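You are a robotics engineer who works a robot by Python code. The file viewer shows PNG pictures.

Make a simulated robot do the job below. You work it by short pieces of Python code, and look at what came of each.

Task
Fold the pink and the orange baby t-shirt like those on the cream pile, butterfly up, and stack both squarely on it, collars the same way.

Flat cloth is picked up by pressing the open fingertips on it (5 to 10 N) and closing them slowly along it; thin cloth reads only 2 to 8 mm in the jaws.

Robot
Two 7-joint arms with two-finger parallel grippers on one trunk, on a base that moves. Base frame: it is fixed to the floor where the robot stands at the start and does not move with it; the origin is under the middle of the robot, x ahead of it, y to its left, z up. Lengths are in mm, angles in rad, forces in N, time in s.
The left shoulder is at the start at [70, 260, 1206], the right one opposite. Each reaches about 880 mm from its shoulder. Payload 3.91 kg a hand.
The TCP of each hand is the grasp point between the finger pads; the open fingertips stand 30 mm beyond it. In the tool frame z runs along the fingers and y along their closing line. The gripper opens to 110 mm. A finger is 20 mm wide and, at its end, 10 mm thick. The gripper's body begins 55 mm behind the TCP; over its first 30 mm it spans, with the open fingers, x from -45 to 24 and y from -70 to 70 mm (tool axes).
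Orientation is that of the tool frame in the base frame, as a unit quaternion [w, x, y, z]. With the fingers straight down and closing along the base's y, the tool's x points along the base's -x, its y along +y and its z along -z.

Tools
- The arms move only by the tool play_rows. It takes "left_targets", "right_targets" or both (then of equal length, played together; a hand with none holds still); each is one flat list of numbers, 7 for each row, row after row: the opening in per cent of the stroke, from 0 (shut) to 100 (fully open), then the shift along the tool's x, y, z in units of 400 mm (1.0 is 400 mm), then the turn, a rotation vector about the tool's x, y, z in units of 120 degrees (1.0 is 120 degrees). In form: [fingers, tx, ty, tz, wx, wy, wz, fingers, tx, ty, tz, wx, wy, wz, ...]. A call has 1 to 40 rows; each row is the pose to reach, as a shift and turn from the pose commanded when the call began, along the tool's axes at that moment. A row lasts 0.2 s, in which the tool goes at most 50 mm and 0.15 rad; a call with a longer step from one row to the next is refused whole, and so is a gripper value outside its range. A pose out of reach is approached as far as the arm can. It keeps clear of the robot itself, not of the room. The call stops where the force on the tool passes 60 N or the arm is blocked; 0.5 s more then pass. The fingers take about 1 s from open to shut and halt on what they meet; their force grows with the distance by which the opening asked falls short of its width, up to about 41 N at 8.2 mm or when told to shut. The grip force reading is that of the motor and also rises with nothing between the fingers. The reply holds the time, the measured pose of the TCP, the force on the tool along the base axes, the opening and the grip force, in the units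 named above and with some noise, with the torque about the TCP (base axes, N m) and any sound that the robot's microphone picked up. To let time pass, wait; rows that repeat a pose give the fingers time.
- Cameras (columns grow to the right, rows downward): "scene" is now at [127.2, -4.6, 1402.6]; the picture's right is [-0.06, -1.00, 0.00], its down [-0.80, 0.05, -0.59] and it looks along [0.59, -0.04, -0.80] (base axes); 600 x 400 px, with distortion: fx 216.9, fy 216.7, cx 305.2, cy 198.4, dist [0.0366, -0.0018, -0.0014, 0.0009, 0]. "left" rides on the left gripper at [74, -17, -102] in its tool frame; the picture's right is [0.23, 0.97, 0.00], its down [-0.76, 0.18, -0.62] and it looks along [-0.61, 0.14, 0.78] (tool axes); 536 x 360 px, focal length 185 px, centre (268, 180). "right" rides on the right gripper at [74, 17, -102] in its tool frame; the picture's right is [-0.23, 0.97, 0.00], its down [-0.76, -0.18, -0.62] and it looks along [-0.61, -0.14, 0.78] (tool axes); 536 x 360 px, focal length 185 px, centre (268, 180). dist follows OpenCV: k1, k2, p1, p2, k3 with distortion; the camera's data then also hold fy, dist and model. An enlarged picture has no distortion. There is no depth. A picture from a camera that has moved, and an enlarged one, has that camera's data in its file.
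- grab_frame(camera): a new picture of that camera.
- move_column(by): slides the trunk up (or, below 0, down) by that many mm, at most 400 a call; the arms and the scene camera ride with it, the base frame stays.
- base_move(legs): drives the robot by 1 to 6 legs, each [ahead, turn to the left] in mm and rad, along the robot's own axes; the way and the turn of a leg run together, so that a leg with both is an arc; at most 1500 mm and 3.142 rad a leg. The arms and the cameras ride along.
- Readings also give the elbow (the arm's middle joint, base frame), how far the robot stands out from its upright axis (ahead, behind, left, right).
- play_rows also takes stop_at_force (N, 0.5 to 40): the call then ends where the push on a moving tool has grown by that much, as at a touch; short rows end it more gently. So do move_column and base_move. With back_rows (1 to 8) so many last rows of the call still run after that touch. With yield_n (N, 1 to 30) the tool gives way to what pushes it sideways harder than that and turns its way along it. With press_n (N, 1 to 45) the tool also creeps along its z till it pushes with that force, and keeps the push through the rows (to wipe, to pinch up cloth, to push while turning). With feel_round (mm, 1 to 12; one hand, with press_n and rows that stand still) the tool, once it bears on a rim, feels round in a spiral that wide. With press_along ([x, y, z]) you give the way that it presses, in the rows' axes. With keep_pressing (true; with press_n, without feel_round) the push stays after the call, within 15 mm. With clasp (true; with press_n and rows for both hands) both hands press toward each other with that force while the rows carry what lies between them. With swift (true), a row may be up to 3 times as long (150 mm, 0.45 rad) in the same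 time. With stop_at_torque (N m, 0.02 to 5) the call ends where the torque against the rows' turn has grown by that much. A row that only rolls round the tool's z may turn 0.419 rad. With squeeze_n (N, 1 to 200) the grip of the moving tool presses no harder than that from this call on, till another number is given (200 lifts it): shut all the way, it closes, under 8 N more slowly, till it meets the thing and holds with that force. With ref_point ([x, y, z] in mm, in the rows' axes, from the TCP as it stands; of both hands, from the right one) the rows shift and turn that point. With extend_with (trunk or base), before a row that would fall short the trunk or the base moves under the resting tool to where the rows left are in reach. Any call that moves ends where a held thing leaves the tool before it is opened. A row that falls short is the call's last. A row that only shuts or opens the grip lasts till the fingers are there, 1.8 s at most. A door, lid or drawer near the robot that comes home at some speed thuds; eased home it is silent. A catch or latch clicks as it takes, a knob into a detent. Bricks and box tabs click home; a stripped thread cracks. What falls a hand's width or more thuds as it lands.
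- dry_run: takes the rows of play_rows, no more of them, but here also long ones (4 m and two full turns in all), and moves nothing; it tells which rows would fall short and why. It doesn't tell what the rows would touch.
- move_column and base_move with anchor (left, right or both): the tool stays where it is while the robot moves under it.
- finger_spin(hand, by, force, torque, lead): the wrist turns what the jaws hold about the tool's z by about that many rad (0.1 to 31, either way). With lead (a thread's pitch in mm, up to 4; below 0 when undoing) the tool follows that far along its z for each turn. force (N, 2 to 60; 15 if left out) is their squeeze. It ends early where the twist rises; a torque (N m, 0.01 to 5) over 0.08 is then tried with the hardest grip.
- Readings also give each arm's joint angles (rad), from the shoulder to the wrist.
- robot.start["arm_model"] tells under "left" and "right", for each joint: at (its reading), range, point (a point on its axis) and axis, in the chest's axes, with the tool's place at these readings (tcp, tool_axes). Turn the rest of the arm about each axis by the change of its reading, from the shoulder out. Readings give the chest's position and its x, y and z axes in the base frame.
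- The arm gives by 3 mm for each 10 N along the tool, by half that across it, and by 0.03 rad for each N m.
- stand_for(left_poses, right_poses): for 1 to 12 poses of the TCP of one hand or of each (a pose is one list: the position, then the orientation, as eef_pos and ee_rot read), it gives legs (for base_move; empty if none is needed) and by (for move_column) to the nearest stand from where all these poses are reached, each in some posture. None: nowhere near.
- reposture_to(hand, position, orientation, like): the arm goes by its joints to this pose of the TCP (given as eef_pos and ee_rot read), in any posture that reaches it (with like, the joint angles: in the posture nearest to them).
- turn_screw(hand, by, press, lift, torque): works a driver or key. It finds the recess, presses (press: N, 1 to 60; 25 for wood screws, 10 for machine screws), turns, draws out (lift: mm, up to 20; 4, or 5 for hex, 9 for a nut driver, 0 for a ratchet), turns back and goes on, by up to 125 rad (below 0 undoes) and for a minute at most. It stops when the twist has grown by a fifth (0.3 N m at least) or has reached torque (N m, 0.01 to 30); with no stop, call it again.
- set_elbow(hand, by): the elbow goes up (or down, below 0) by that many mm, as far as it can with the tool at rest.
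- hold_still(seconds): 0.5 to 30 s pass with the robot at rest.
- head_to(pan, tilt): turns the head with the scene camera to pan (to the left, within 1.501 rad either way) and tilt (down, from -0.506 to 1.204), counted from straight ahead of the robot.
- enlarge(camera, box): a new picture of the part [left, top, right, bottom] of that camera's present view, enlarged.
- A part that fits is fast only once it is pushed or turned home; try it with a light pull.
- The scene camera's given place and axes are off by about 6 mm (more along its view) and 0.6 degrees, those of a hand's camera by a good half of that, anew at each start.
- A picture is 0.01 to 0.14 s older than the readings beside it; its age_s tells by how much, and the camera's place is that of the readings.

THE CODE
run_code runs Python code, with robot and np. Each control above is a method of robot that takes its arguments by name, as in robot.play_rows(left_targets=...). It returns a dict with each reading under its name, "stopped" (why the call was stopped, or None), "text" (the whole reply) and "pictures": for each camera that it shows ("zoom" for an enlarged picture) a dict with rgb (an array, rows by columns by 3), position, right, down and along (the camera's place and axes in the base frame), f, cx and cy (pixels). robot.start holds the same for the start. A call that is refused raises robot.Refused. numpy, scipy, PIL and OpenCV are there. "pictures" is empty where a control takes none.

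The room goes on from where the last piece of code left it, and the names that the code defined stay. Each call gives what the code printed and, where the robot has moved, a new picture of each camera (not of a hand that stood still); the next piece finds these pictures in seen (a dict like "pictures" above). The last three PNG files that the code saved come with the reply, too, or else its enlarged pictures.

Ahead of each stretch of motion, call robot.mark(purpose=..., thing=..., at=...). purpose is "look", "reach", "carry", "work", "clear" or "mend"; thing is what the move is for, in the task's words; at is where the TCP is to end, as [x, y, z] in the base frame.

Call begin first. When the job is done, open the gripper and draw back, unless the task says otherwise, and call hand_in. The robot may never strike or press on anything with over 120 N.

Request:
begin()

```text
The code runs in /workdir/runs/start0.
clock: 0.0
left_eef_pos: [534.4, 339.7, 1041.9]
left_ee_rot: [-0.001, -0.001, 1.0, 0.0]
left_force: [0.0, 0.0, 0.0]
left_ft_torque: [0.0, 0.0, 0.0]
left_opening: 110.0
left_gripper_force: 0.1
left_joint angles: [2.136, 0.677, -2.183, 1.738, -1.267, 0.387, 2.557]
left_elbow: [342.0, 478.0, 1357.0]
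right_eef_pos: [378.0, -82.1, 1052.7]
right_ee_rot: [0.0, 0.001, 1.0, 0.0]
right_force: [0.0, 0.0, 0.0]
right_ft_torque: [0.0, 0.0, 0.0]
right_opening: 110.0
right_gripper_force: 0.1
right_joint angles: [2.227, 0.18, -1.951, 2.244, -0.977, 0.356, -2.663]
right_elbow: [376.0, -299.0, 1427.0]
trunk travel left (down, up): [-716.0, 224.0]
robot x, y, heading: [-2.1, 1.7, -0.002]
stands out: [590.0, 280.0, 560.0, 380.0]
chest position: [0.2, 0.1, 1205.4]
chest axes: [[1.0, 0.0, -0.0002], [0.0, 1.0, -0.0001], [0.0002, 0.0001, 1.0]]
head pan, tilt: [-0.063, 0.935]
at 0 s; pictures: scene, right, left
```

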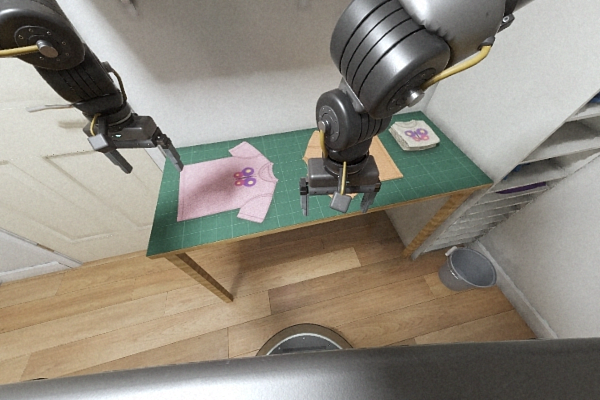

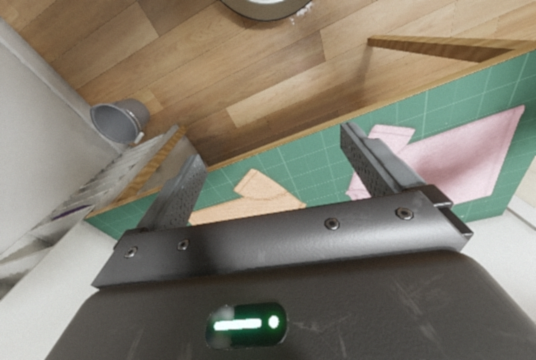

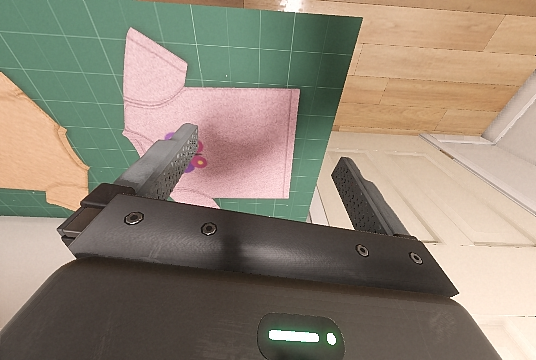

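```python
print(robot.start.keys())
for k,v in robot.start.items():
    if k not in ('pictures','text'): print(k, v)
for c,p in robot.start['pictures'].items():
    print(c,{k:v for k,v in p.items() if k!='rgb'})
from PIL import Image
z1=robot.enlarge(camera='scene',box=[375,105,455,160])
z2=robot.enlarge(camera='scene',box=[160,125,310,235])
print(z1.keys(), {k:v for k,v in z1['pictures']['zoom'].items() if k!='rgb'}, z1['pictures']['zoom']['rgb'].shape)
```

```text
dict_keys(['stopped', 'text', 'clock', 'left_eef_pos', 'left_ee_rot', 'left_force', 'left_ft_torque', 'left_opening', 'left_gripper_force', 'left_joint angles', 'left_elbow', 'right_eef_pos', 'right_ee_rot', 'right_force', 'right_ft_torque', 'right_opening', 'right_gripper_force', 'right_joint angles', 'right_elbow', 'trunk travel left (down, up)', 'robot x, y, heading', 'stands out', 'chest position', 'chest axes', 'head pan, tilt', 'pictures', 'arm_model'])
stopped None
clock 0.0
left_eef_pos [534.4, 339.7, 1041.9]
left_ee_rot [-0.001, -0.001, 1.0, 0.0]
left_force [0.0, 0.0, 0.0]
left_ft_torque [0.0, 0.0, 0.0]
left_opening 110.0
left_gripper_force 0.1
left_joint angles [2.136, 0.677, -2.183, 1.738, -1.267, 0.387, 2.557]
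left_elbow [342.0, 478.0, 1357.0]
right_eef_pos [378.0, -82.1, 1052.7]
right_ee_rot [0.0, 0.001, 1.0, 0.0]
right_force [0.0, 0.0, 0.0]
right_ft_torque [0.0, 0.0, 0.0]
right_opening 110.0
right_gripper_force 0.1
right_joint angles [2.227, 0.18, -1.951, 2.244, -0.977, 0.356, -2.663]
right_elbow [376.0, -299.0, 1427.0]
trunk travel left (down, up) [-716.0, 224.0]
robot x, y, heading [-2.1, 1.7, -0.002]
stands out [590.0, 280.0, 560.0, 380.0]
chest position [0.2, 0.1, 1205.4]
chest axes [[1.0, 0.0, -0.0002], [0.0, 1.0, -0.0001], [0.0002, 0.0001, 1.0]]
head pan, tilt [-0.063, 0.935]
arm_model {'left': {'at': [2.13593, 0.67789, -2.18393, 1.73817, -1.26624, 0.38659, 2.55691], 'range': [[-1.15192, 2.96706], [-0.40143, 2.56563], [-2.56563, 2.56563], [0.03491, 2.51327], [-1.46608, 1.46608], [-2.00713, 2.00713], [-3.00197, 3.00197]], 'point': [[69.8, 187.7, 0.1], [69.8, 260.0, 0.1], [144.4, 331.2, 47.5], [341.7, 477.6, 151.5], [509.8, 323.4, 98.7], [534.1, 339.6, 26.8], [534.1, 339.5, -28.2]], 'axis': [[0.0, -1.0, -0.0001], [-0.5356, -0.0001, 0.8445], [-0.6578, -0.6271, -0.4173], [0.1333, 0.4483, -0.8839], [-0.772, -0.5122, -0.3763], [-0.5529, 0.8333, 0.0], [0.0007, 0.0004, 1.0]], 'slides': [False, False, False, False, False, False, False], 'tcp': [534.0, 339.5, -163.2], 'tool_axes': [[-1.0, -0.001, 0.0007], [-0.001, 1.0, -0.0004], [-0.0007, -0.0004, -1.0]]}, 'right': {'at': [2.22652, 0.17959, -1.95058, 2.24484, -0.97669, 0.3564, -2.66302], 'range': [[-1.15192, 2.96706], [-0.40143, 2.56563], [-2.56563, 2.56563], [0.03491, 2.51327], [-1.46608, 1.46608], [-2.00713, 2.00713], [-3.00197, 3.00197]], 'point': [[69.8, -187.9, 0.1], [69.8, -260.3, 0.1], [158.3, -280.6, 68.2], [375.9, -299.6, 221.1], [353.6, -94.6, 110.1], [377.6, -82.2, 37.4], [377.6, -82.3, -17.6]], 'axis': [[0.0, -1.0, -0.0001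], [0.6098, 0.0001, -0.7925], [0.7798, -0.1787, 0.6], [-0.5139, 0.3647, 0.7765], [0.8324, 0.4308, 0.3486], [-0.4595, 0.8882, -0.0004], [-0.0001, -0.0005, -1.0]], 'slides': [False, False, False, False, False, False, False], 'tcp': [377.6, -82.3, -152.6], 'tool_axes': [[-1.0, 0.0011, 0.0001], [0.0011, 1.0, -0.0005], [-0.0001, -0.0005, -1.0]]}}
scene {'position': array([ 127.2,   -4.6, 1402.6]), 'right': array([-6.220e-02, -9.981e-01,  1.000e-04]), 'down': array([-0.8031,  0.05  , -0.5938]), 'along': array([ 0.5926, -0.037 , -0.8046]), 'f': 216.9, 'cx': 305.2, 'cy': 198.4, 'fy': 216.7, 'dist': array([ 0.0366, -0.0018, -0.0014,  0.0009,  0.    ]), 'model': 'radial', 'age_s': 0.076}
right {'position': array([ 304. ,  -64.7, 1154.1]), 'right': array([ 0.2279,  0.9737, -0.003 ]), 'down': array([ 0.7623, -0.1765,  0.6227]), 'along': array([ 0.6057, -0.1442, -0.7825]), 'f': 185.4, 'cx': 268.0, 'cy': 180.0, 'age_s': 0.084}
left {'position': array([ 460.2,  322.7, 1143.1]), 'right': array([-0.2287,  0.9735, -0.0022]), 'down': array([0.7627, 0.1806, 0.621 ]), 'along': array([ 0.605 ,  0.1403, -0.7837]), 'f': 185.4, 'cx': 268.0, 'cy': 180.0, 'age_s': 0.098}
dict_keys(['stopped', 'text', '7.23 times; it has an f, cx and cy of its own', 'pictures']) {'position': array([ 127.2,   -4.6, 1402.6]), 'right': array([-6.220e-02, -9.981e-01,  1.000e-04]), 'down': array([-0.8031,  0.05  , -0.5938]), 'along': array([ 0.5926, -0.037 , -0.8046]), 'f': 1567.8, 'cx': -480.0, 'cy': 667.2, 'age_s': 0.076} (396, 600, 3)
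at 0 s; pictures: 002_zoom.png, 003_zoom.png
```

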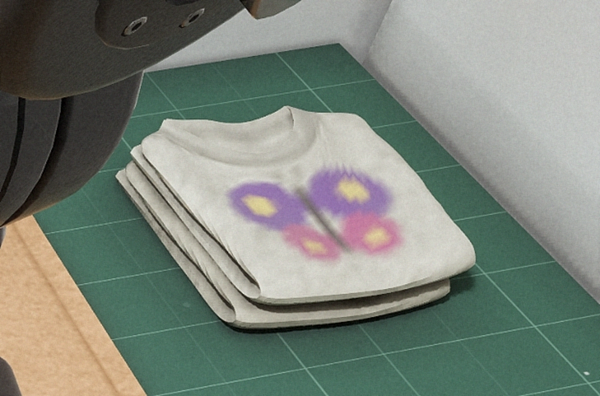

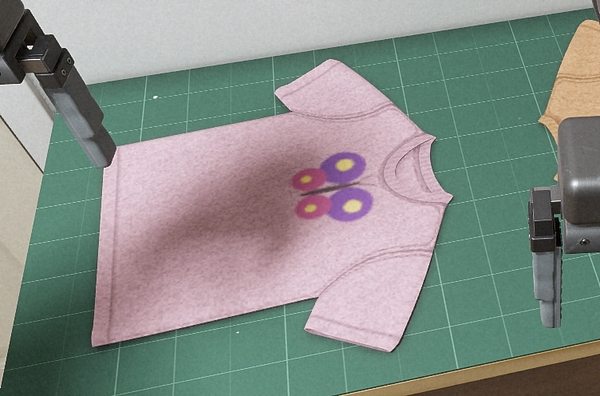

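```python
import cv2, os
print(os.getcwd())
def save(p,name):
    Image.fromarray(np.asarray(p['rgb']).astype(np.uint8)).save(name)
zl=robot.enlarge(camera='left',box=[0,0,360,240])['pictures']['zoom']
zr=robot.enlarge(camera='right',box=[170,90,536,260])['pictures']['zoom']
zs=robot.enlarge(camera='scene',box=[290,100,500,240])['pictures']['zoom']
print(zl['rgb'].shape,zr['rgb'].shape,zs['rgb'].shape)
```

```text
/workdir/runs/start0
(360, 536, 3) (360, 536, 3) (396, 600, 3)
at 0 s; pictures: 004_zoom.png, 005_zoom.png, 006_zoom.png
```

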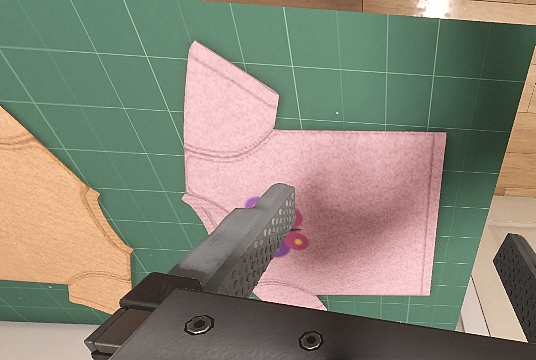

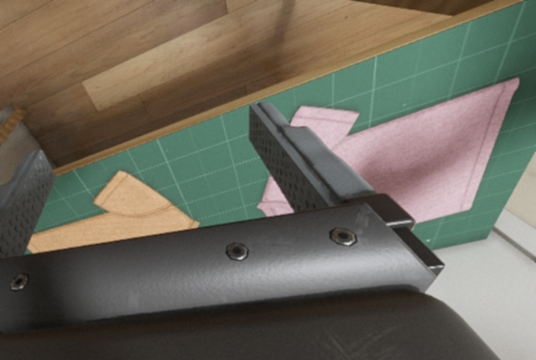

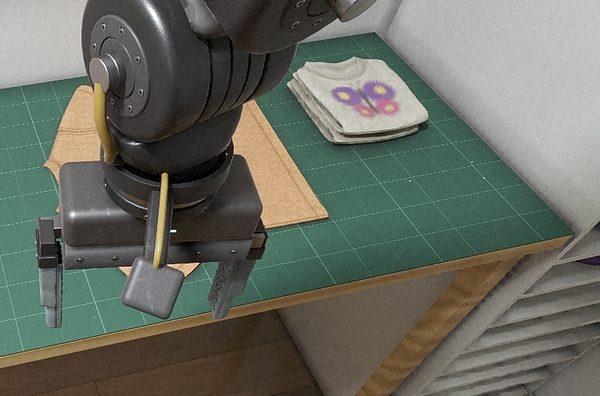

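```python
def ray(p,u,v):
    if 'dist' in p and p['dist'] is not None:
        K=np.array([[p['f'],0,p['cx']],[0,p.get('fy',p['f']),p['cy']],[0,0,1]])
        x,y=cv2.undistortPoints(np.array([[[u,v]]],float),K,np.array(p['dist'],float))[0,0]
    else:
        x=(u-p['cx'])/p['f']; y=(v-p['cy'])/p.get('fy',p['f'])
    d=np.array(p['right'])*x+np.array(p['down'])*y+np.array(p['along'])
    return np.array(p['position'],float), d/np.linalg.norm(d)
def onz(p,u,v,z):
    o,d=ray(p,u,v); return o+d*(z-o[2])/d[2]
def tri(*obs):
    A=np.zeros((3,3));b=np.zeros(3);rs=[]
    for p,u,v in obs:
        o,d=ray(p,u,v);M=np.eye(3)-np.outer(d,d);A+=M;b+=M@o;rs.append((o,M))
    X=np.linalg.solve(A,b)
    return X,[float(np.linalg.norm(M@(X-o))) for o,M in rs]
def proj(p,X):
    X=np.atleast_2d(X)-np.array(p['position'])
    x=X@np.array(p['right']);y=X@np.array(p['down']);z=X@np.array(p['along'])
    x=x/z;y=y/z
    if 'dist' in p and p['dist'] is not None:
        k1,k2,p1,p2,k3=p['dist'];r2=x*x+y*y;k=1+k1*r2+k2*r2*r2+k3*r2**3
        x,y=x*k+2*p1*x*y+p2*(r2+2*x*x),y*k+p1*(r2+2*y*y)+2*p2*x*y
    return np.stack([x*p['f']+p['cx'],y*p.get('fy',p['f'])+p['cy']],-1)
P1=z1['pictures']['zoom'];P2=z2['pictures']['zoom']
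np.set_printoptions(precision=1,suppress=True)
pairs={'hem near':((92,346),(445,132)),'hem far':((116,146),(430,295)),'sleeve near top':((392,351),(193,40)),'sleeve near low':((304,329),(279,94)),'armpit':((318,298),(275,129)),'collar near':((453,199),(181,197))}
for k,(a,b) in pairs.items():
    print(k,tri((P2,*a),(zl,*b)))
print(tri((zs,328,216),(zr,27,236)))
```

```text
hem near (array([524.6, 396.5, 770.7]), [1.2058472594890937, 1.2058472594891023])
hem far (array([838. , 477.8, 723.7]), [1.1000612710272055, 1.1000612710272506])
sleeve near top (array([499.6, 116.3, 776.9]), [2.1686726375350287, 2.1686726375349363])
sleeve near low (array([528.4, 200. , 776.6]), [1.891848430137983, 1.89184843013815])
armpit (array([567.7, 192.5, 771. ]), [2.698732542541676, 2.6987325425417086])
collar near (array([684.9,  62.7, 776.4]), [4.221762757620531, 4.221762757620671])
(array([ 726.6, -456.1,  712.5]), [2.1070879398676423, 2.1070879398677618])
at 0 s; pictures: none, as the robot has not moved
```

```python
def ortho(p,z,x0,x1,y0,y1,s=1.0,grid=50):
    # image: up = +x, left = +y
    xs=np.arange(x1,x0,-1/s);ys=np.arange(y1,y0,-1/s)
    XX,YY=np.meshgrid(xs,ys,indexing='ij')
    uv=proj(p,np.stack([XX.ravel(),YY.ravel(),np.full(XX.size,z)],1)).reshape(XX.shape+(2,)).astype(np.float32)
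    im=cv2.remap(np.asarray(p['rgb']).astype(np.uint8),uv[...,0],uv[...,1],cv2.INTER_CUBIC)
    im=np.ascontiguousarray(im)
    if grid:
        for x in np.arange(np.ceil(x0/grid)*grid,x1,grid):
            r=int((x1-x)*s);cv2.line(im,(0,r),(8,r),(255,255,0),1);cv2.putText(im,str(int(x)),(9,r+4),0,0.35,(255,255,0),1)
            for y in np.arange(np.ceil(y0/grid)*grid,y1,grid):
                c=int((y1-y)*s);cv2.circle(im,(c,r),1,(255,0,0),-1)
        for y in np.arange(np.ceil(y0/grid)*grid,y1,grid):
            c=int((y1-y)*s);cv2.line(im,(c,0),(c,8),(255,255,0),1);cv2.putText(im,str(int(y)),(c-12,18),0,0.35,(255,255,0),1)
    return im
def sv(im,n): Image.fromarray(im).save(n)
sv(ortho(robot.start['pictures']['scene'],772,300,1100,-900,600,0.8,100),'a.png')
sv(ortho(P1,790,620,980,-800,-440,2.5),'b.png')
sv(ortho(zl,772,420,950,-200,520,1.4),'c.png')
```

```text
at 0 s; pictures: a.png, b.png, c.png
```

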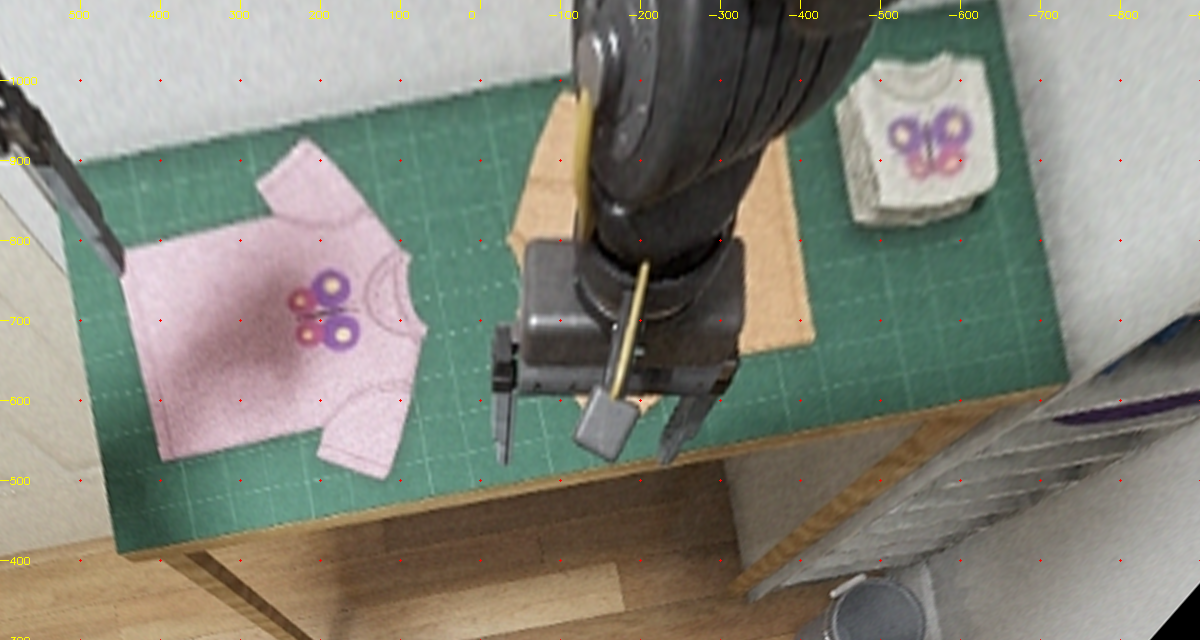

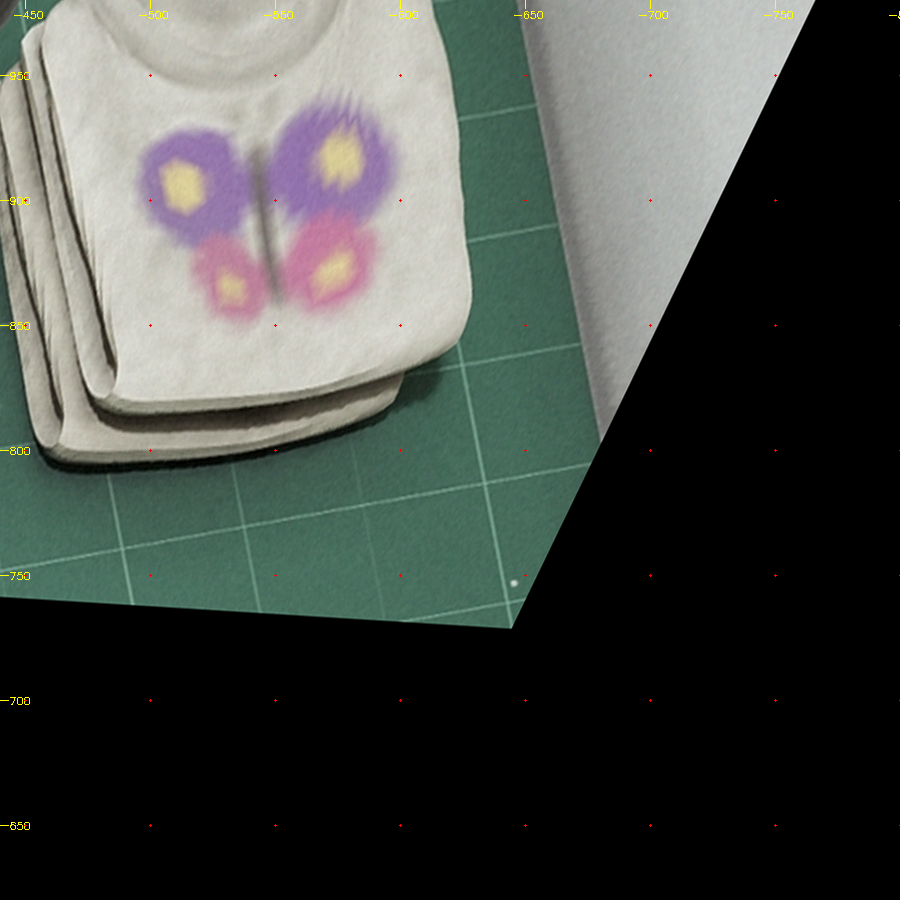

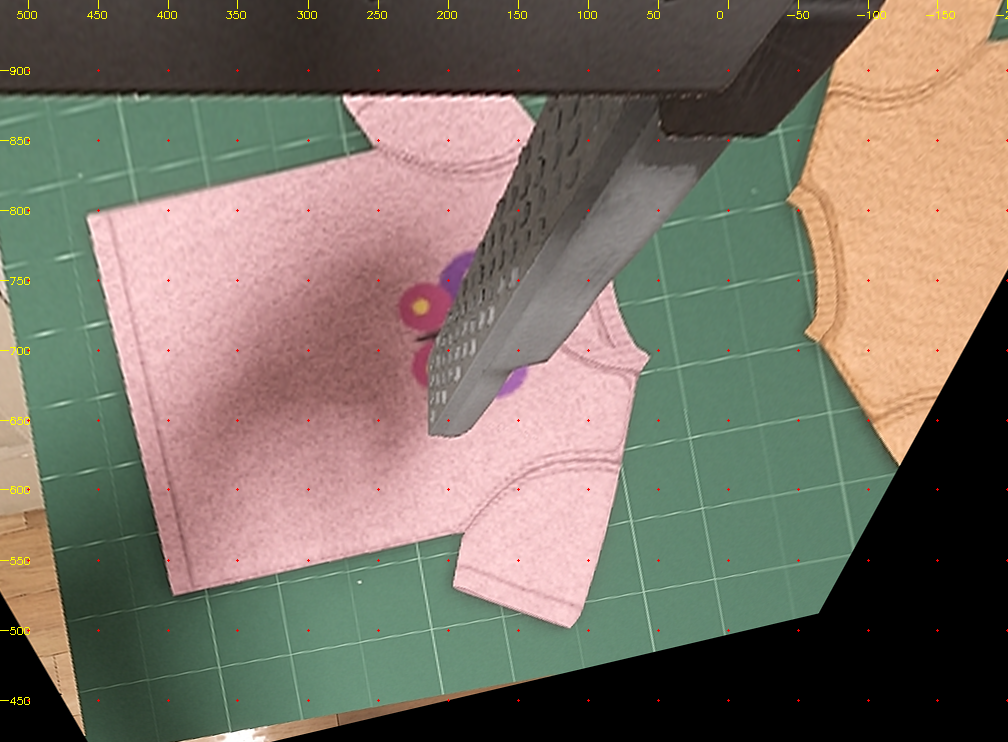

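```python
from scipy.spatial.transform import Rotation as Rot
S0=robot.start['pictures']['scene']
a=onz(S0,147,255,772);b=onz(S0,494,183,772);print(a,b)
th=np.arctan2(b[0]-a[0],a[1]-b[1]);print(np.degrees(th))
U=np.array([np.cos(th),np.sin(th),0]);V=np.array([-np.sin(th),np.cos(th),0]);Z=np.array([0,0,1.])
RT=np.stack([U,V,Z],1)
def T2B(p): return RT@np.array(p,float)
def B2T(p): return RT.T@np.array(p,float)
print('front corners',B2T(a),B2T(b),'back right',B2T(onz(P1,340,43,772)))
for n,uv,z in [('left leg',(232,301),0),('right leg',(404,258),0),('bucket',(455,285),0),('bucket rim',(472,268),250),('base front',(305,323),250),('base front',(305,323),150),('shelf foot',(412,260),0),('shelf foot2',(478,240),0),('wall',(540,340),0)]:
    print(n,B2T(onz(S0,*uv,z)))
print(tri((S0,305,323),(robot.start['pictures']['right'],264,21)))
def quat(R):
    q=Rot.from_matrix(R).as_quat();return [q[3],q[0],q[1],q[2]]
def q2R(q): return Rot.from_quat([q[1],q[2],q[3],q[0]]).as_matrix()
R0=np.diag([-1.,1,-1])
def ori(yaw=0,pitch=0,roll=0):
    # table-frame: yaw about z (deg), then lean: pitch>0 fingers point to +u, roll>0 fingers point to +v
    return RT@Rot.from_euler('x',roll,degrees=True).as_matrix()@Rot.from_euler('y',-pitch,degrees=True).as_matrix()@Rot.from_euler('z',yaw,degrees=True).as_matrix()@R0
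def pose(p,**k): return list(T2B(p))+quat(ori(**k))
r=robot.stand_for(left_poses=[pose([900,-270,800]),pose([550,-270,800]),pose([590,290,800])],right_poses=[pose([850,-510,800]),pose([600,-510,800]),pose([560,20,800]),pose([800,-677,950])])
print(r['text'])
sv(cv2.resize(np.asarray(S0['rgb']).astype(np.uint8),None,fx=2,fy=2,interpolation=cv2.INTER_CUBIC),'a.png')
```

```text
[410.8 450.6 772. ] [ 618.1 -735.5  772. ]
9.910759444142847
front corners [482.2 373.1 772. ] [ 482.2 -830.9  772. ] back right [ 975.9 -827.5  772. ]
left leg [497.6 329.3  -0. ]
right leg [ 500.3 -789.3    0. ]
bucket [  277.7 -1002.4     0. ]
bucket rim [ 306.3 -967.4  250. ]
base front [257.5 -57.2 250. ]
base front [269.  -59.8 150. ]
shelf foot [ 476.3 -833.1    0. ]
shelf foot2 [  505.1 -1341.9     0. ]
wall [  -56.2 -1247.5     0. ]
(array([266.2, -43.2, 234.3]), [31.155175396327195, 31.15517539632719])
legs: None
by: None
at 0 s; pictures: scene, a.png
```

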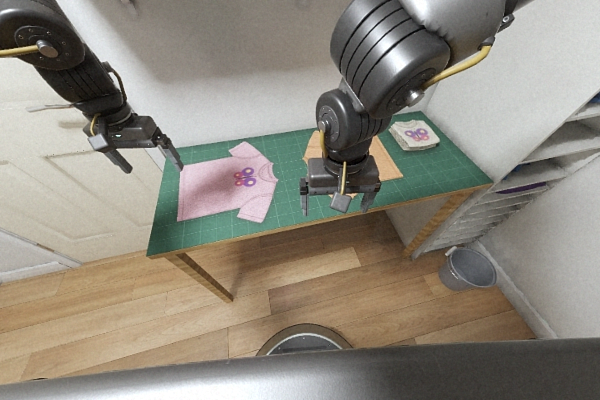

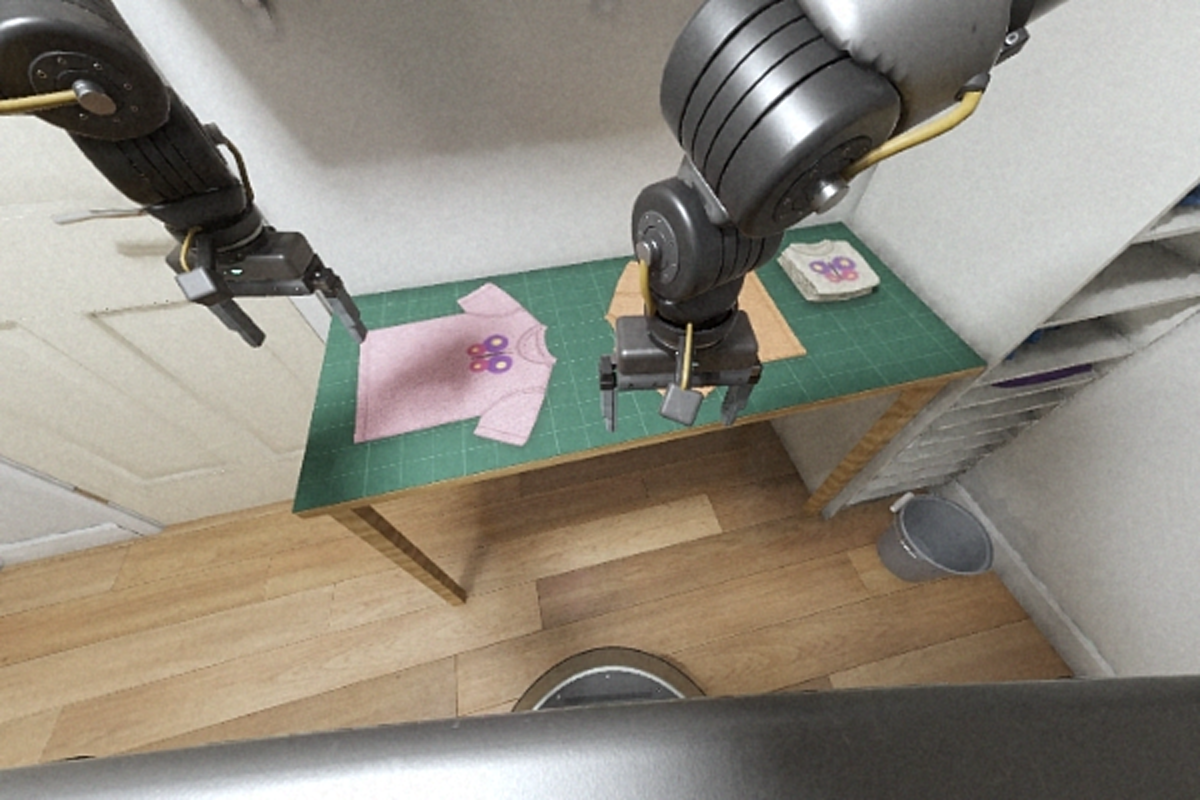

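```python
for uu in (700,800,850,900,950,1000):
    r=robot.stand_for(left_poses=[pose([uu,-270,800])],right_poses=[pose([uu,-510,800])])
    print(uu,r['text'].replace('\n',' | '))
zz=robot.enlarge(camera='scene',box=[90,0,340,160])['pictures']['zoom']
for uv in [(135,17),(302,5),(150,82),(320,65)]:
    o,d=ray(S0,*uv);o=B2T(o);d=B2T(d);print(o+d*(990-o[0])/d[0])
```

```text
700 legs: [[0.0, -0.588], [270.4, 0.0], [0.0, 0.588]] | by: 0.0
800 legs: [[0.0, -0.464], [335.4, 0.0], [0.0, 0.464]] | by: -100.0
850 legs: [[0.0, -0.38], [403.9, 0.0], [0.0, 0.38]] | by: 0.0
900 legs: [[0.0, -0.38], [403.9, 0.0], [0.0, 0.38]] | by: -100.0
950 legs: [[0.0, -0.321], [474.3, 0.0], [0.0, 0.321]] | by: 0.0
1000 legs: [[0.0, -0.278], [546.0, 0.0], [0.0, 0.278]] | by: 0.0
[ 990.   252.2 1196.4]
[ 990.  -223.3 1203.1]
[ 990.   306.6 1029.8]
[ 990.  -291.3 1031. ]
at 0 s; pictures: scene, 015_zoom.png
```

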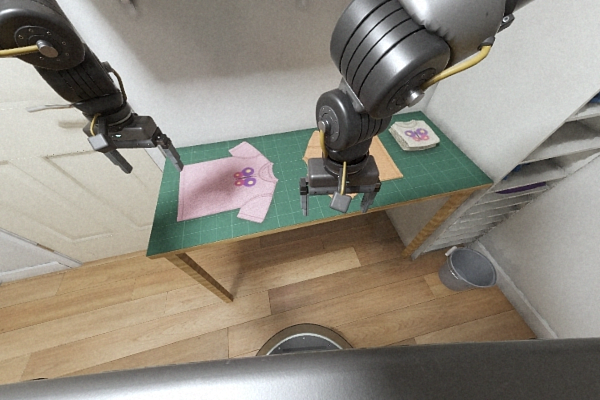

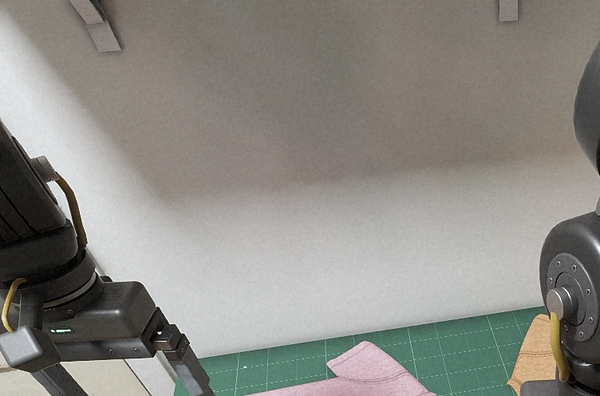

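```python
robot.mark(purpose='look',thing='wall shelf above the table',at=[378,-82,1053])
r=robot.head_to(pan=0.05,tilt=0.45)
print(r['text'])
S1=robot.grab_frame(camera='scene')['pictures']['scene']
sv(cv2.resize(np.asarray(S1['rgb']).astype(np.uint8),None,fx=2,fy=2,interpolation=cv2.INTER_CUBIC),'a.png')
```

```text
clock: 1.3
left_eef_pos: [534.4, 339.7, 1041.9]
left_ee_rot: [-0.001, -0.001, 1.0, 0.0]
left_force: [0.0, 0.0, 0.0]
left_ft_torque: [0.01, 0.0, 0.0]
left_opening: 110.0
left_gripper_force: 0.1
left_joint angles: [2.136, 0.677, -2.183, 1.738, -1.267, 0.387, 2.557]
left_elbow: [342.0, 478.0, 1357.0]
right_eef_pos: [378.0, -82.1, 1052.7]
right_ee_rot: [0.0, 0.001, 1.0, 0.0]
right_force: [-0.1, 0.0, 0.0]
right_ft_torque: [0.0, 0.0, 0.0]
right_opening: 110.0
right_gripper_force: 0.0
right_joint angles: [2.227, 0.18, -1.951, 2.244, -0.977, 0.356, -2.663]
right_elbow: [376.0, -299.0, 1427.0]
trunk travel left (down, up): [-716.0, 224.0]
robot x, y, heading: [-2.1, 1.7, -0.002]
stands out: [590.0, 280.0, 560.0, 380.0]
chest position: [0.2, 0.1, 1205.4]
chest axes: [[1.0, 0.0, -0.0002], [0.0, 1.0, -0.0001], [0.0002, 0.0001, 1.0]]
head pan, tilt: [0.049, 0.449]
at 1 s; pictures: scene, a.png
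```

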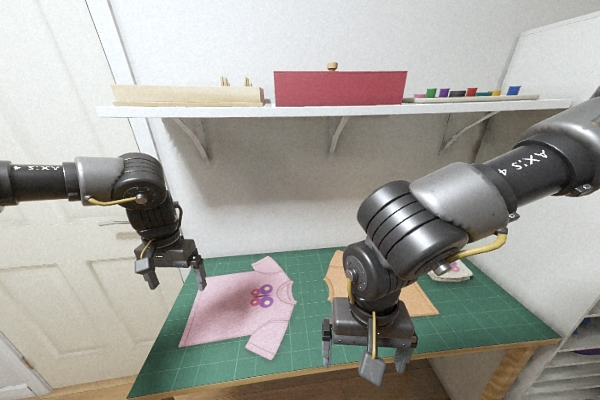

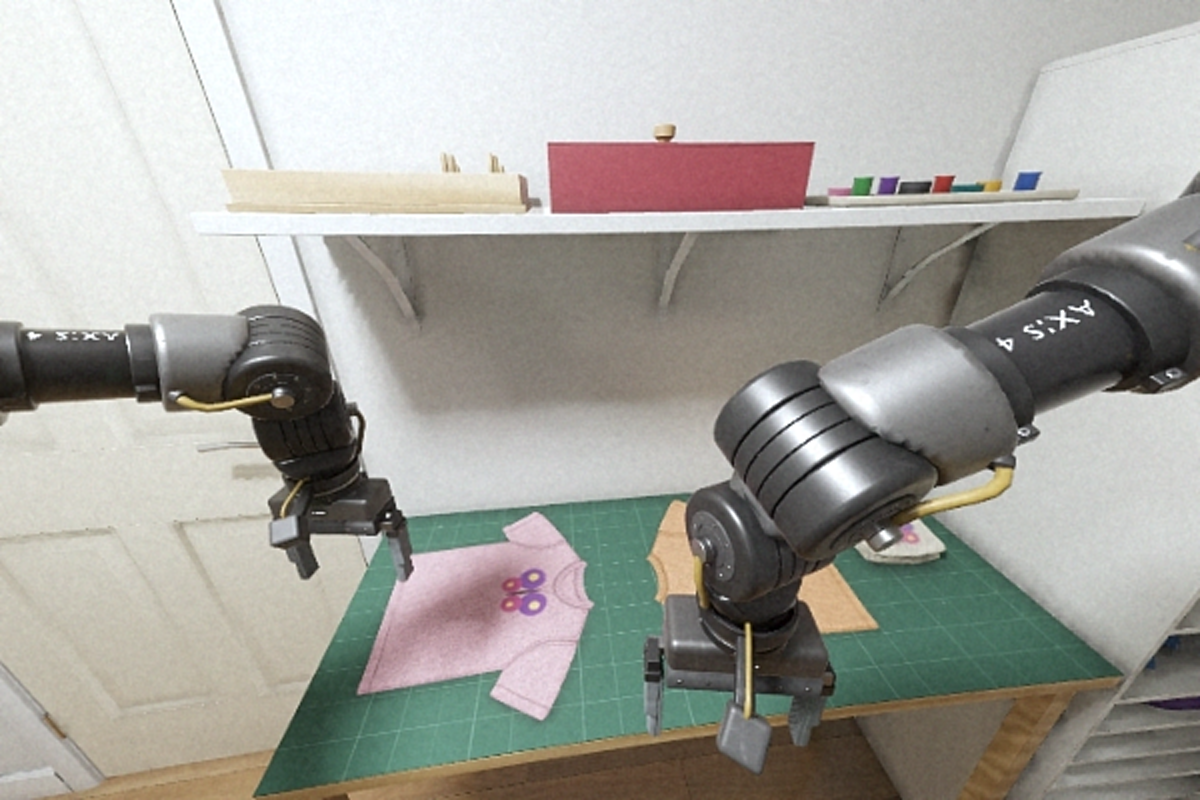

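```python
def onu(p,u_,v_,uu):
    o,d=ray(p,u_,v_);o=B2T(o);d=B2T(d);return o+d*(uu-o[0])/d[0]
def onv(p,u_,v_,vv):
    o,d=ray(p,u_,v_);o=B2T(o);d=B2T(d);return o+d*(vv-o[1])/d[1]
print(B2T(S1['position']))
for n,uv in [('br1',(209,162)),('br2',(332,155)),('br3',(441,153)),('back left',(163,118))]:
    print(n,onu(S1,*uv,990))
print('br1 front',onv(S1,172,118,252),'br3 front',onv(S1,499,111,-700))
for uu in (700,730,760,790):
    print(uu,onu(S1,97,106,uu),onu(S1,98,116,uu),onu(S1,572,100,uu),onu(S1,569,108,uu))
AM=robot.start['arm_model']
def fk(h,q):
    m=AM[h];R=np.eye(3);t=np.zeros(3);pts=[];axs=[]
    for i in range(7):
        p=np.array(m['point'][i]);a=np.array(m['axis'][i]);a=a/np.linalg.norm(a)
        pts.append(R@p+t);axs.append(R@a)
        Ri=Rot.from_rotvec(a*(q[i]-m['at'][i])).as_matrix()
        t=t+R@(p-Ri@p);R=R@Ri
    return R@np.array(m['tcp'])+t,R@np.array(m['tool_axes']).T,np.array(pts),np.array(axs)
rng=np.random.default_rng(0)
for h in ('left','right'):
    rg=np.array(AM[h]['range']);best=0
    for i in range(3000):
        q=rng.uniform(rg[:,0],rg[:,1]);p,R,pts,_=fk(h,q);best=max(best,np.linalg.norm(pts[5]-pts[1]))
    print(h,best)
```

```text
[ 146.1  -20.4 1445.8]
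br1 [ 990.   241.8 1210.3]
br2 [ 990.  -234.  1223.1]
br3 [ 990.  -702.8 1213.7]
back left [ 990.   359.1 1365.7]
br1 front [ 800.2  252.  1383.8] br3 front [ 802.3 -700.  1388. ]
700 [ 700.   347.8 1415.5] [ 700.   353.5 1396.2] [ 700.  -784.6 1417. ] [ 700. -788. 1398.]
730 [ 730.   367.7 1413.9] [ 730.   373.7 1393.5] [ 730.  -826.  1415.4] [ 730.  -829.6 1395.5]
760 [ 760.   387.6 1412.2] [ 760.   394.  1390.8] [ 760.  -867.4 1413.9] [ 760.  -871.2 1392.9]
790 [ 790.   407.6 1410.6] [ 790.   414.2 1388.1] [ 790.  -908.8 1412.3] [ 790.  -912.7 1390.3]
left 690.9746472989189
right 690.7627579589865
at 1 s; pictures: none, as the robot has not moved
```

```python
def orthoT(p,z,u0,u1,v0,v1,s=1.0,grid=50,marks=()):
    us=u1-np.arange(int((u1-u0)*s))/s;vs=v1-np.arange(int((v1-v0)*s))/s
    UU,VV=np.meshgrid(us,vs,indexing='ij')
    P=np.stack([UU.ravel(),VV.ravel(),np.full(UU.size,z)],1)@RT.T
    uv=proj(p,P);dep=(P-np.array(p['position']))@np.array(p['along']);uv[dep<=1]=-100
    uv=uv.reshape(UU.shape+(2,)).astype(np.float32)
    im=np.ascontiguousarray(cv2.remap(np.asarray(p['rgb']).astype(np.uint8),uv[...,0],uv[...,1],cv2.INTER_CUBIC))
    if grid:
        for x in np.arange(np.ceil(u0/grid)*grid,u1,grid):
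            r=int(round((u1-x)*s));cv2.line(im,(0,r),(8,r),(255,255,0),1);cv2.putText(im,str(int(x)),(9,r+4),0,0.4,(255,255,0),1)
            for y in np.arange(np.ceil(v0/grid)*grid,v1,grid):
                c=int(round((v1-y)*s));cv2.circle(im,(c,r),1,(255,0,0),-1)
        for y in np.arange(np.ceil(v0/grid)*grid,v1,grid):
            c=int(round((v1-y)*s));cv2.line(im,(c,0),(c,8),(255,255,0),1);cv2.putText(im,str(int(y)),(c-14,20),0,0.4,(255,255,0),1)
    for m in marks:
        cv2.drawMarker(im,(int(round((v1-m[1])*s)),int(round((u1-m[0])*s))),(0,0,255),cv2.MARKER_CROSS,10,1)
    return im
sv(orthoT(P2,774,480,980,-100,380,2),'a.png')
sv(orthoT(P1,815,620,940,-800,-500,3),'b.png')
from scipy.optimize import least_squares
def ik(h,p,R,q0,reg=0.0):
    rg=np.array(AM[h]['range']);q=np.clip(np.array(q0,float),rg[:,0]+.02,rg[:,1]-.02)
    for it in range(80):
        pp,RR,pts,ax=fk(h,q)
        e=np.r_[(p-pp)/300,Rot.from_matrix(R@RR.T).as_rotvec()]
        if np.linalg.norm(e)<1e-3: break
        J=np.vstack([np.cross(ax,pp-pts).T/300,ax.T])
        free=np.ones(7,bool)
        for k in range(3):
            Jf=J*free;dq=Jf.T@np.linalg.solve(Jf@Jf.T+1e-3*np.eye(6),e)
            bad=((q<=rg[:,0]+.021)&(dq<0))|((q>=rg[:,1]-.021)&(dq>0))
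            if not bad.any(): break
            free&=~bad
        dq*=min(1,0.3/max(1e-9,np.abs(dq).max()))
        q=np.clip(q+dq,rg[:,0]+.02,rg[:,1]-.02)
    return q,np.linalg.norm(e)
def chest(stand):
    su,sv_,hd,cz=stand
    return T2B([su,sv_,cz]),Rot.from_euler('z',th+np.radians(hd)).as_matrix()
def test(h,pT,R,stand,q0=None):
    c,Rc=chest(stand)
    p=Rc.T@(T2B(pT)-c);Rr=Rc.T@R
    best=None
    for j7 in ([None] if q0 is not None else [None,0,2,-2]):
        q=np.array(AM[h]['at'] if q0 is None else q0)
        if j7 is not None:q[6]=j7
        q,e=ik(h,p,Rr,q)
        if best is None or e<best[1]-1e-3: best=(q,e)
    q,e=best
    return q,e,B2T(c+Rc@fk(h,q)[2][3])
def rep(h,pT,stand,**k):
    q,e,el=test(h,pT,ori(**k),stand)
    print(h[0],pT,k,'OK ' if e<2e-3 else 'BAD %.2f'%e,np.array2string(q,precision=2),el.round())
for stand in [(260,-250,0,1106),(260,-250,0,1156)]:
    print(stand)
    rep('left',[915,-280,802],stand,yaw=90);rep('left',[690,-280,815],stand,yaw=90,pitch=45)
    rep('right',[850,-510,802],stand,yaw=90);rep('right',[760,-510,815],stand,yaw=90,pitch=45)
    rep('left',[545,-280,802],stand,yaw=90);rep('left',[770,-280,815],stand,yaw=90,pitch=-30)
    rep('right',[605,-510,802],stand,yaw=90);rep('right',[700,-510,815],stand,yaw=90,pitch=-30)
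    rep('right',[560,40,802],stand,yaw=90);rep('left',[600,285,802],stand,yaw=90)
    rep('right',[780,-677,1000],stand,yaw=-90);rep('right',[690,-677,840],stand,yaw=-90,pitch=65)
    rep('right',[773,-515,802],stand,yaw=180,pitch=-10);rep('left',[683,-515,802],stand,yaw=0,pitch=30)
    rep('right',[773,-200,802],stand,yaw=180,pitch=-10);rep('left',[683,-200,802],stand,yaw=0,pitch=30)
```

```text
(260, -250, 0, 1106)
l [915, -280, 802] {'yaw': 90} OK  [ 1.37 -0.36 -0.23  0.07 -0.91 -1.38  2.86] [ 681. -128. 1065.]
l [690, -280, 815] {'yaw': 90, 'pitch': 45} BAD 0.03 [ 0.77  0.09 -1.4   2.1   0.   -1.99  2.97] [598.  14. 837.]
r [850, -510, 802] {'yaw': 90} OK  [ 1.81  0.42 -2.24  1.47 -1.03  0.27  1.05] [ 679. -642. 1173.]
r [760, -510, 815] {'yaw': 90, 'pitch': 45} OK  [ 1.83  0.55 -2.38  2.33 -0.96 -1.05  1.63] [ 658. -690. 1169.]
l [545, -280, 802] {'yaw': 90} OK  [ 1.82 -0.28 -1.95  2.16 -1.07 -0.04 -0.75] [ 677. -123. 1183.]
l [770, -280, 815] {'yaw': 90, 'pitch': -30} OK  [ 1.77 -0.35 -2.5   0.95 -0.83  1.21 -1.69] [ 677. -138. 1152.]
r [605, -510, 802] {'yaw': 90} OK  [ 1.93  0.58 -2.34  2.47 -0.97 -0.22  1.71] [ 646. -698. 1203.]
r [700, -510, 815] {'yaw': 90, 'pitch': -30} OK  [ 1.86  0.43 -2.31  1.71 -1.13  0.67  1.15] [ 675. -647. 1186.]
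r [560, 40, 802] {'yaw': 90} BAD 0.41 [ 1.33 -0.38 -1.51  1.52 -1.45 -0.24  1.85] [ 660. -341. 1028.]
l [600, 285, 802] {'yaw': 90} OK  [ 2.3   1.44 -2.55  2.05 -1.31 -0.04 -2.58] [ 397.  383. 1131.]
r [780, -677, 1000] {'yaw': -90} OK  [ 2.35  0.77 -2.37  1.65 -1.32  0.51 -2.41] [ 550. -757. 1292.]
r [690, -677, 840] {'yaw': -90, 'pitch': 65} BAD 0.11 [ 1.65  0.9  -2.55  2.49 -1.45 -1.85 -1.11] [ 579. -797. 1101.]
r [773, -515, 802] {'yaw': 180, 'pitch': -10} OK  [ 1.82  0.49 -2.2   1.67 -1.12  0.33 -0.44] [ 669. -667. 1174.]
l [683, -515, 802] {'yaw': 0, 'pitch': 30} BAD 0.34 [ 1.16 -0.38 -1.42  1.31 -1.45 -0.95  2.98] [ 644. -159.  976.]
r [773, -200, 802] {'yaw': 180, 'pitch': -10} OK  [ 1.67 -0.23 -1.98  1.11 -1.26  0.45 -0.22] [ 691. -396. 1131.]
l [683, -200, 802] {'yaw': 0, 'pitch': 30} OK  [ 1.85 -0.2  -2.18  2.23 -1.26 -0.53 -2.3 ] [ 687.  -89. 1189.]
(260, -250, 0, 1156)
l [915, -280, 802] {'yaw': 90} OK  [ 1.26 -0.36 -0.26  0.13 -0.72 -1.35  2.7 ] [ 674. -130. 1077.]
l [690, -280, 815] {'yaw': 90, 'pitch': 45} OK  [ 0.92  0.1  -1.74  2.02  0.35 -1.92  2.98] [629.  18. 922.]
r [850, -510, 802] {'yaw': 90} OK  [ 1.71  0.4  -2.24  1.41 -0.98  0.22  1.03] [ 686. -636. 1188.]
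r [760, -510, 815] {'yaw': 90, 'pitch': 45} OK  [ 1.62  0.65 -2.28  2.23 -0.78 -1.14  1.31] [ 645. -722. 1152.]
l [545, -280, 802] {'yaw': 90} OK  [ 1.69 -0.3  -2.04  2.09 -1.07 -0.14 -0.81] [ 682. -129. 1184.]
l [770, -280, 815] {'yaw': 90, 'pitch': -30} BAD 0.00 [ 1.64 -0.38 -2.55  0.84 -0.86  1.18 -1.76] [ 676. -147. 1156.]
r [605, -510, 802] {'yaw': 90} OK  [ 1.79  0.56 -2.38  2.38 -0.93 -0.33  1.63] [ 659. -693. 1206.]
r [700, -510, 815] {'yaw': 90, 'pitch': -30} OK  [ 1.75  0.41 -2.33  1.64 -1.09  0.61  1.13] [ 684. -640. 1199.]
r [560, 40, 802] {'yaw': 90} BAD 0.40 [ 1.16 -0.38 -1.52  1.44 -1.45 -0.4   1.73] [ 642. -341. 1024.]
l [600, 285, 802] {'yaw': 90} OK  [ 2.09  1.4  -2.55  1.99 -1.11 -0.1  -2.61] [ 414.  380. 1175.]
r [780, -677, 1000] {'yaw': -90} OK  [ 2.26  0.8  -2.37  1.7  -1.24  0.42 -2.36] [ 560. -766. 1316.]
r [690, -677, 840] {'yaw': -90, 'pitch': 65} BAD 0.11 [ 1.5   0.85 -2.55  2.37 -1.45 -1.94 -1.04] [ 590. -783. 1111.]
r [773, -515, 802] {'yaw': 180, 'pitch': -10} OK  [ 1.72  0.48 -2.21  1.61 -1.07  0.27 -0.46] [ 676. -662. 1188.]
l [683, -515, 802] {'yaw': 0, 'pitch': 30} BAD 0.31 [ 1.04 -0.38 -1.43  1.29 -1.45 -1.08  2.98] [ 626. -159.  989.]
r [773, -200, 802] {'yaw': 180, 'pitch': -10} OK  [ 1.57 -0.25 -2.02  1.03 -1.22  0.4  -0.26] [ 689. -388. 1144.]
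l [683, -200, 802] {'yaw': 0, 'pitch': 30} OK  [ 1.72 -0.21 -2.26  2.14 -1.25 -0.63 -2.34] [ 694.  -94. 1190.]
at 1 s; pictures: a.png, b.png
```

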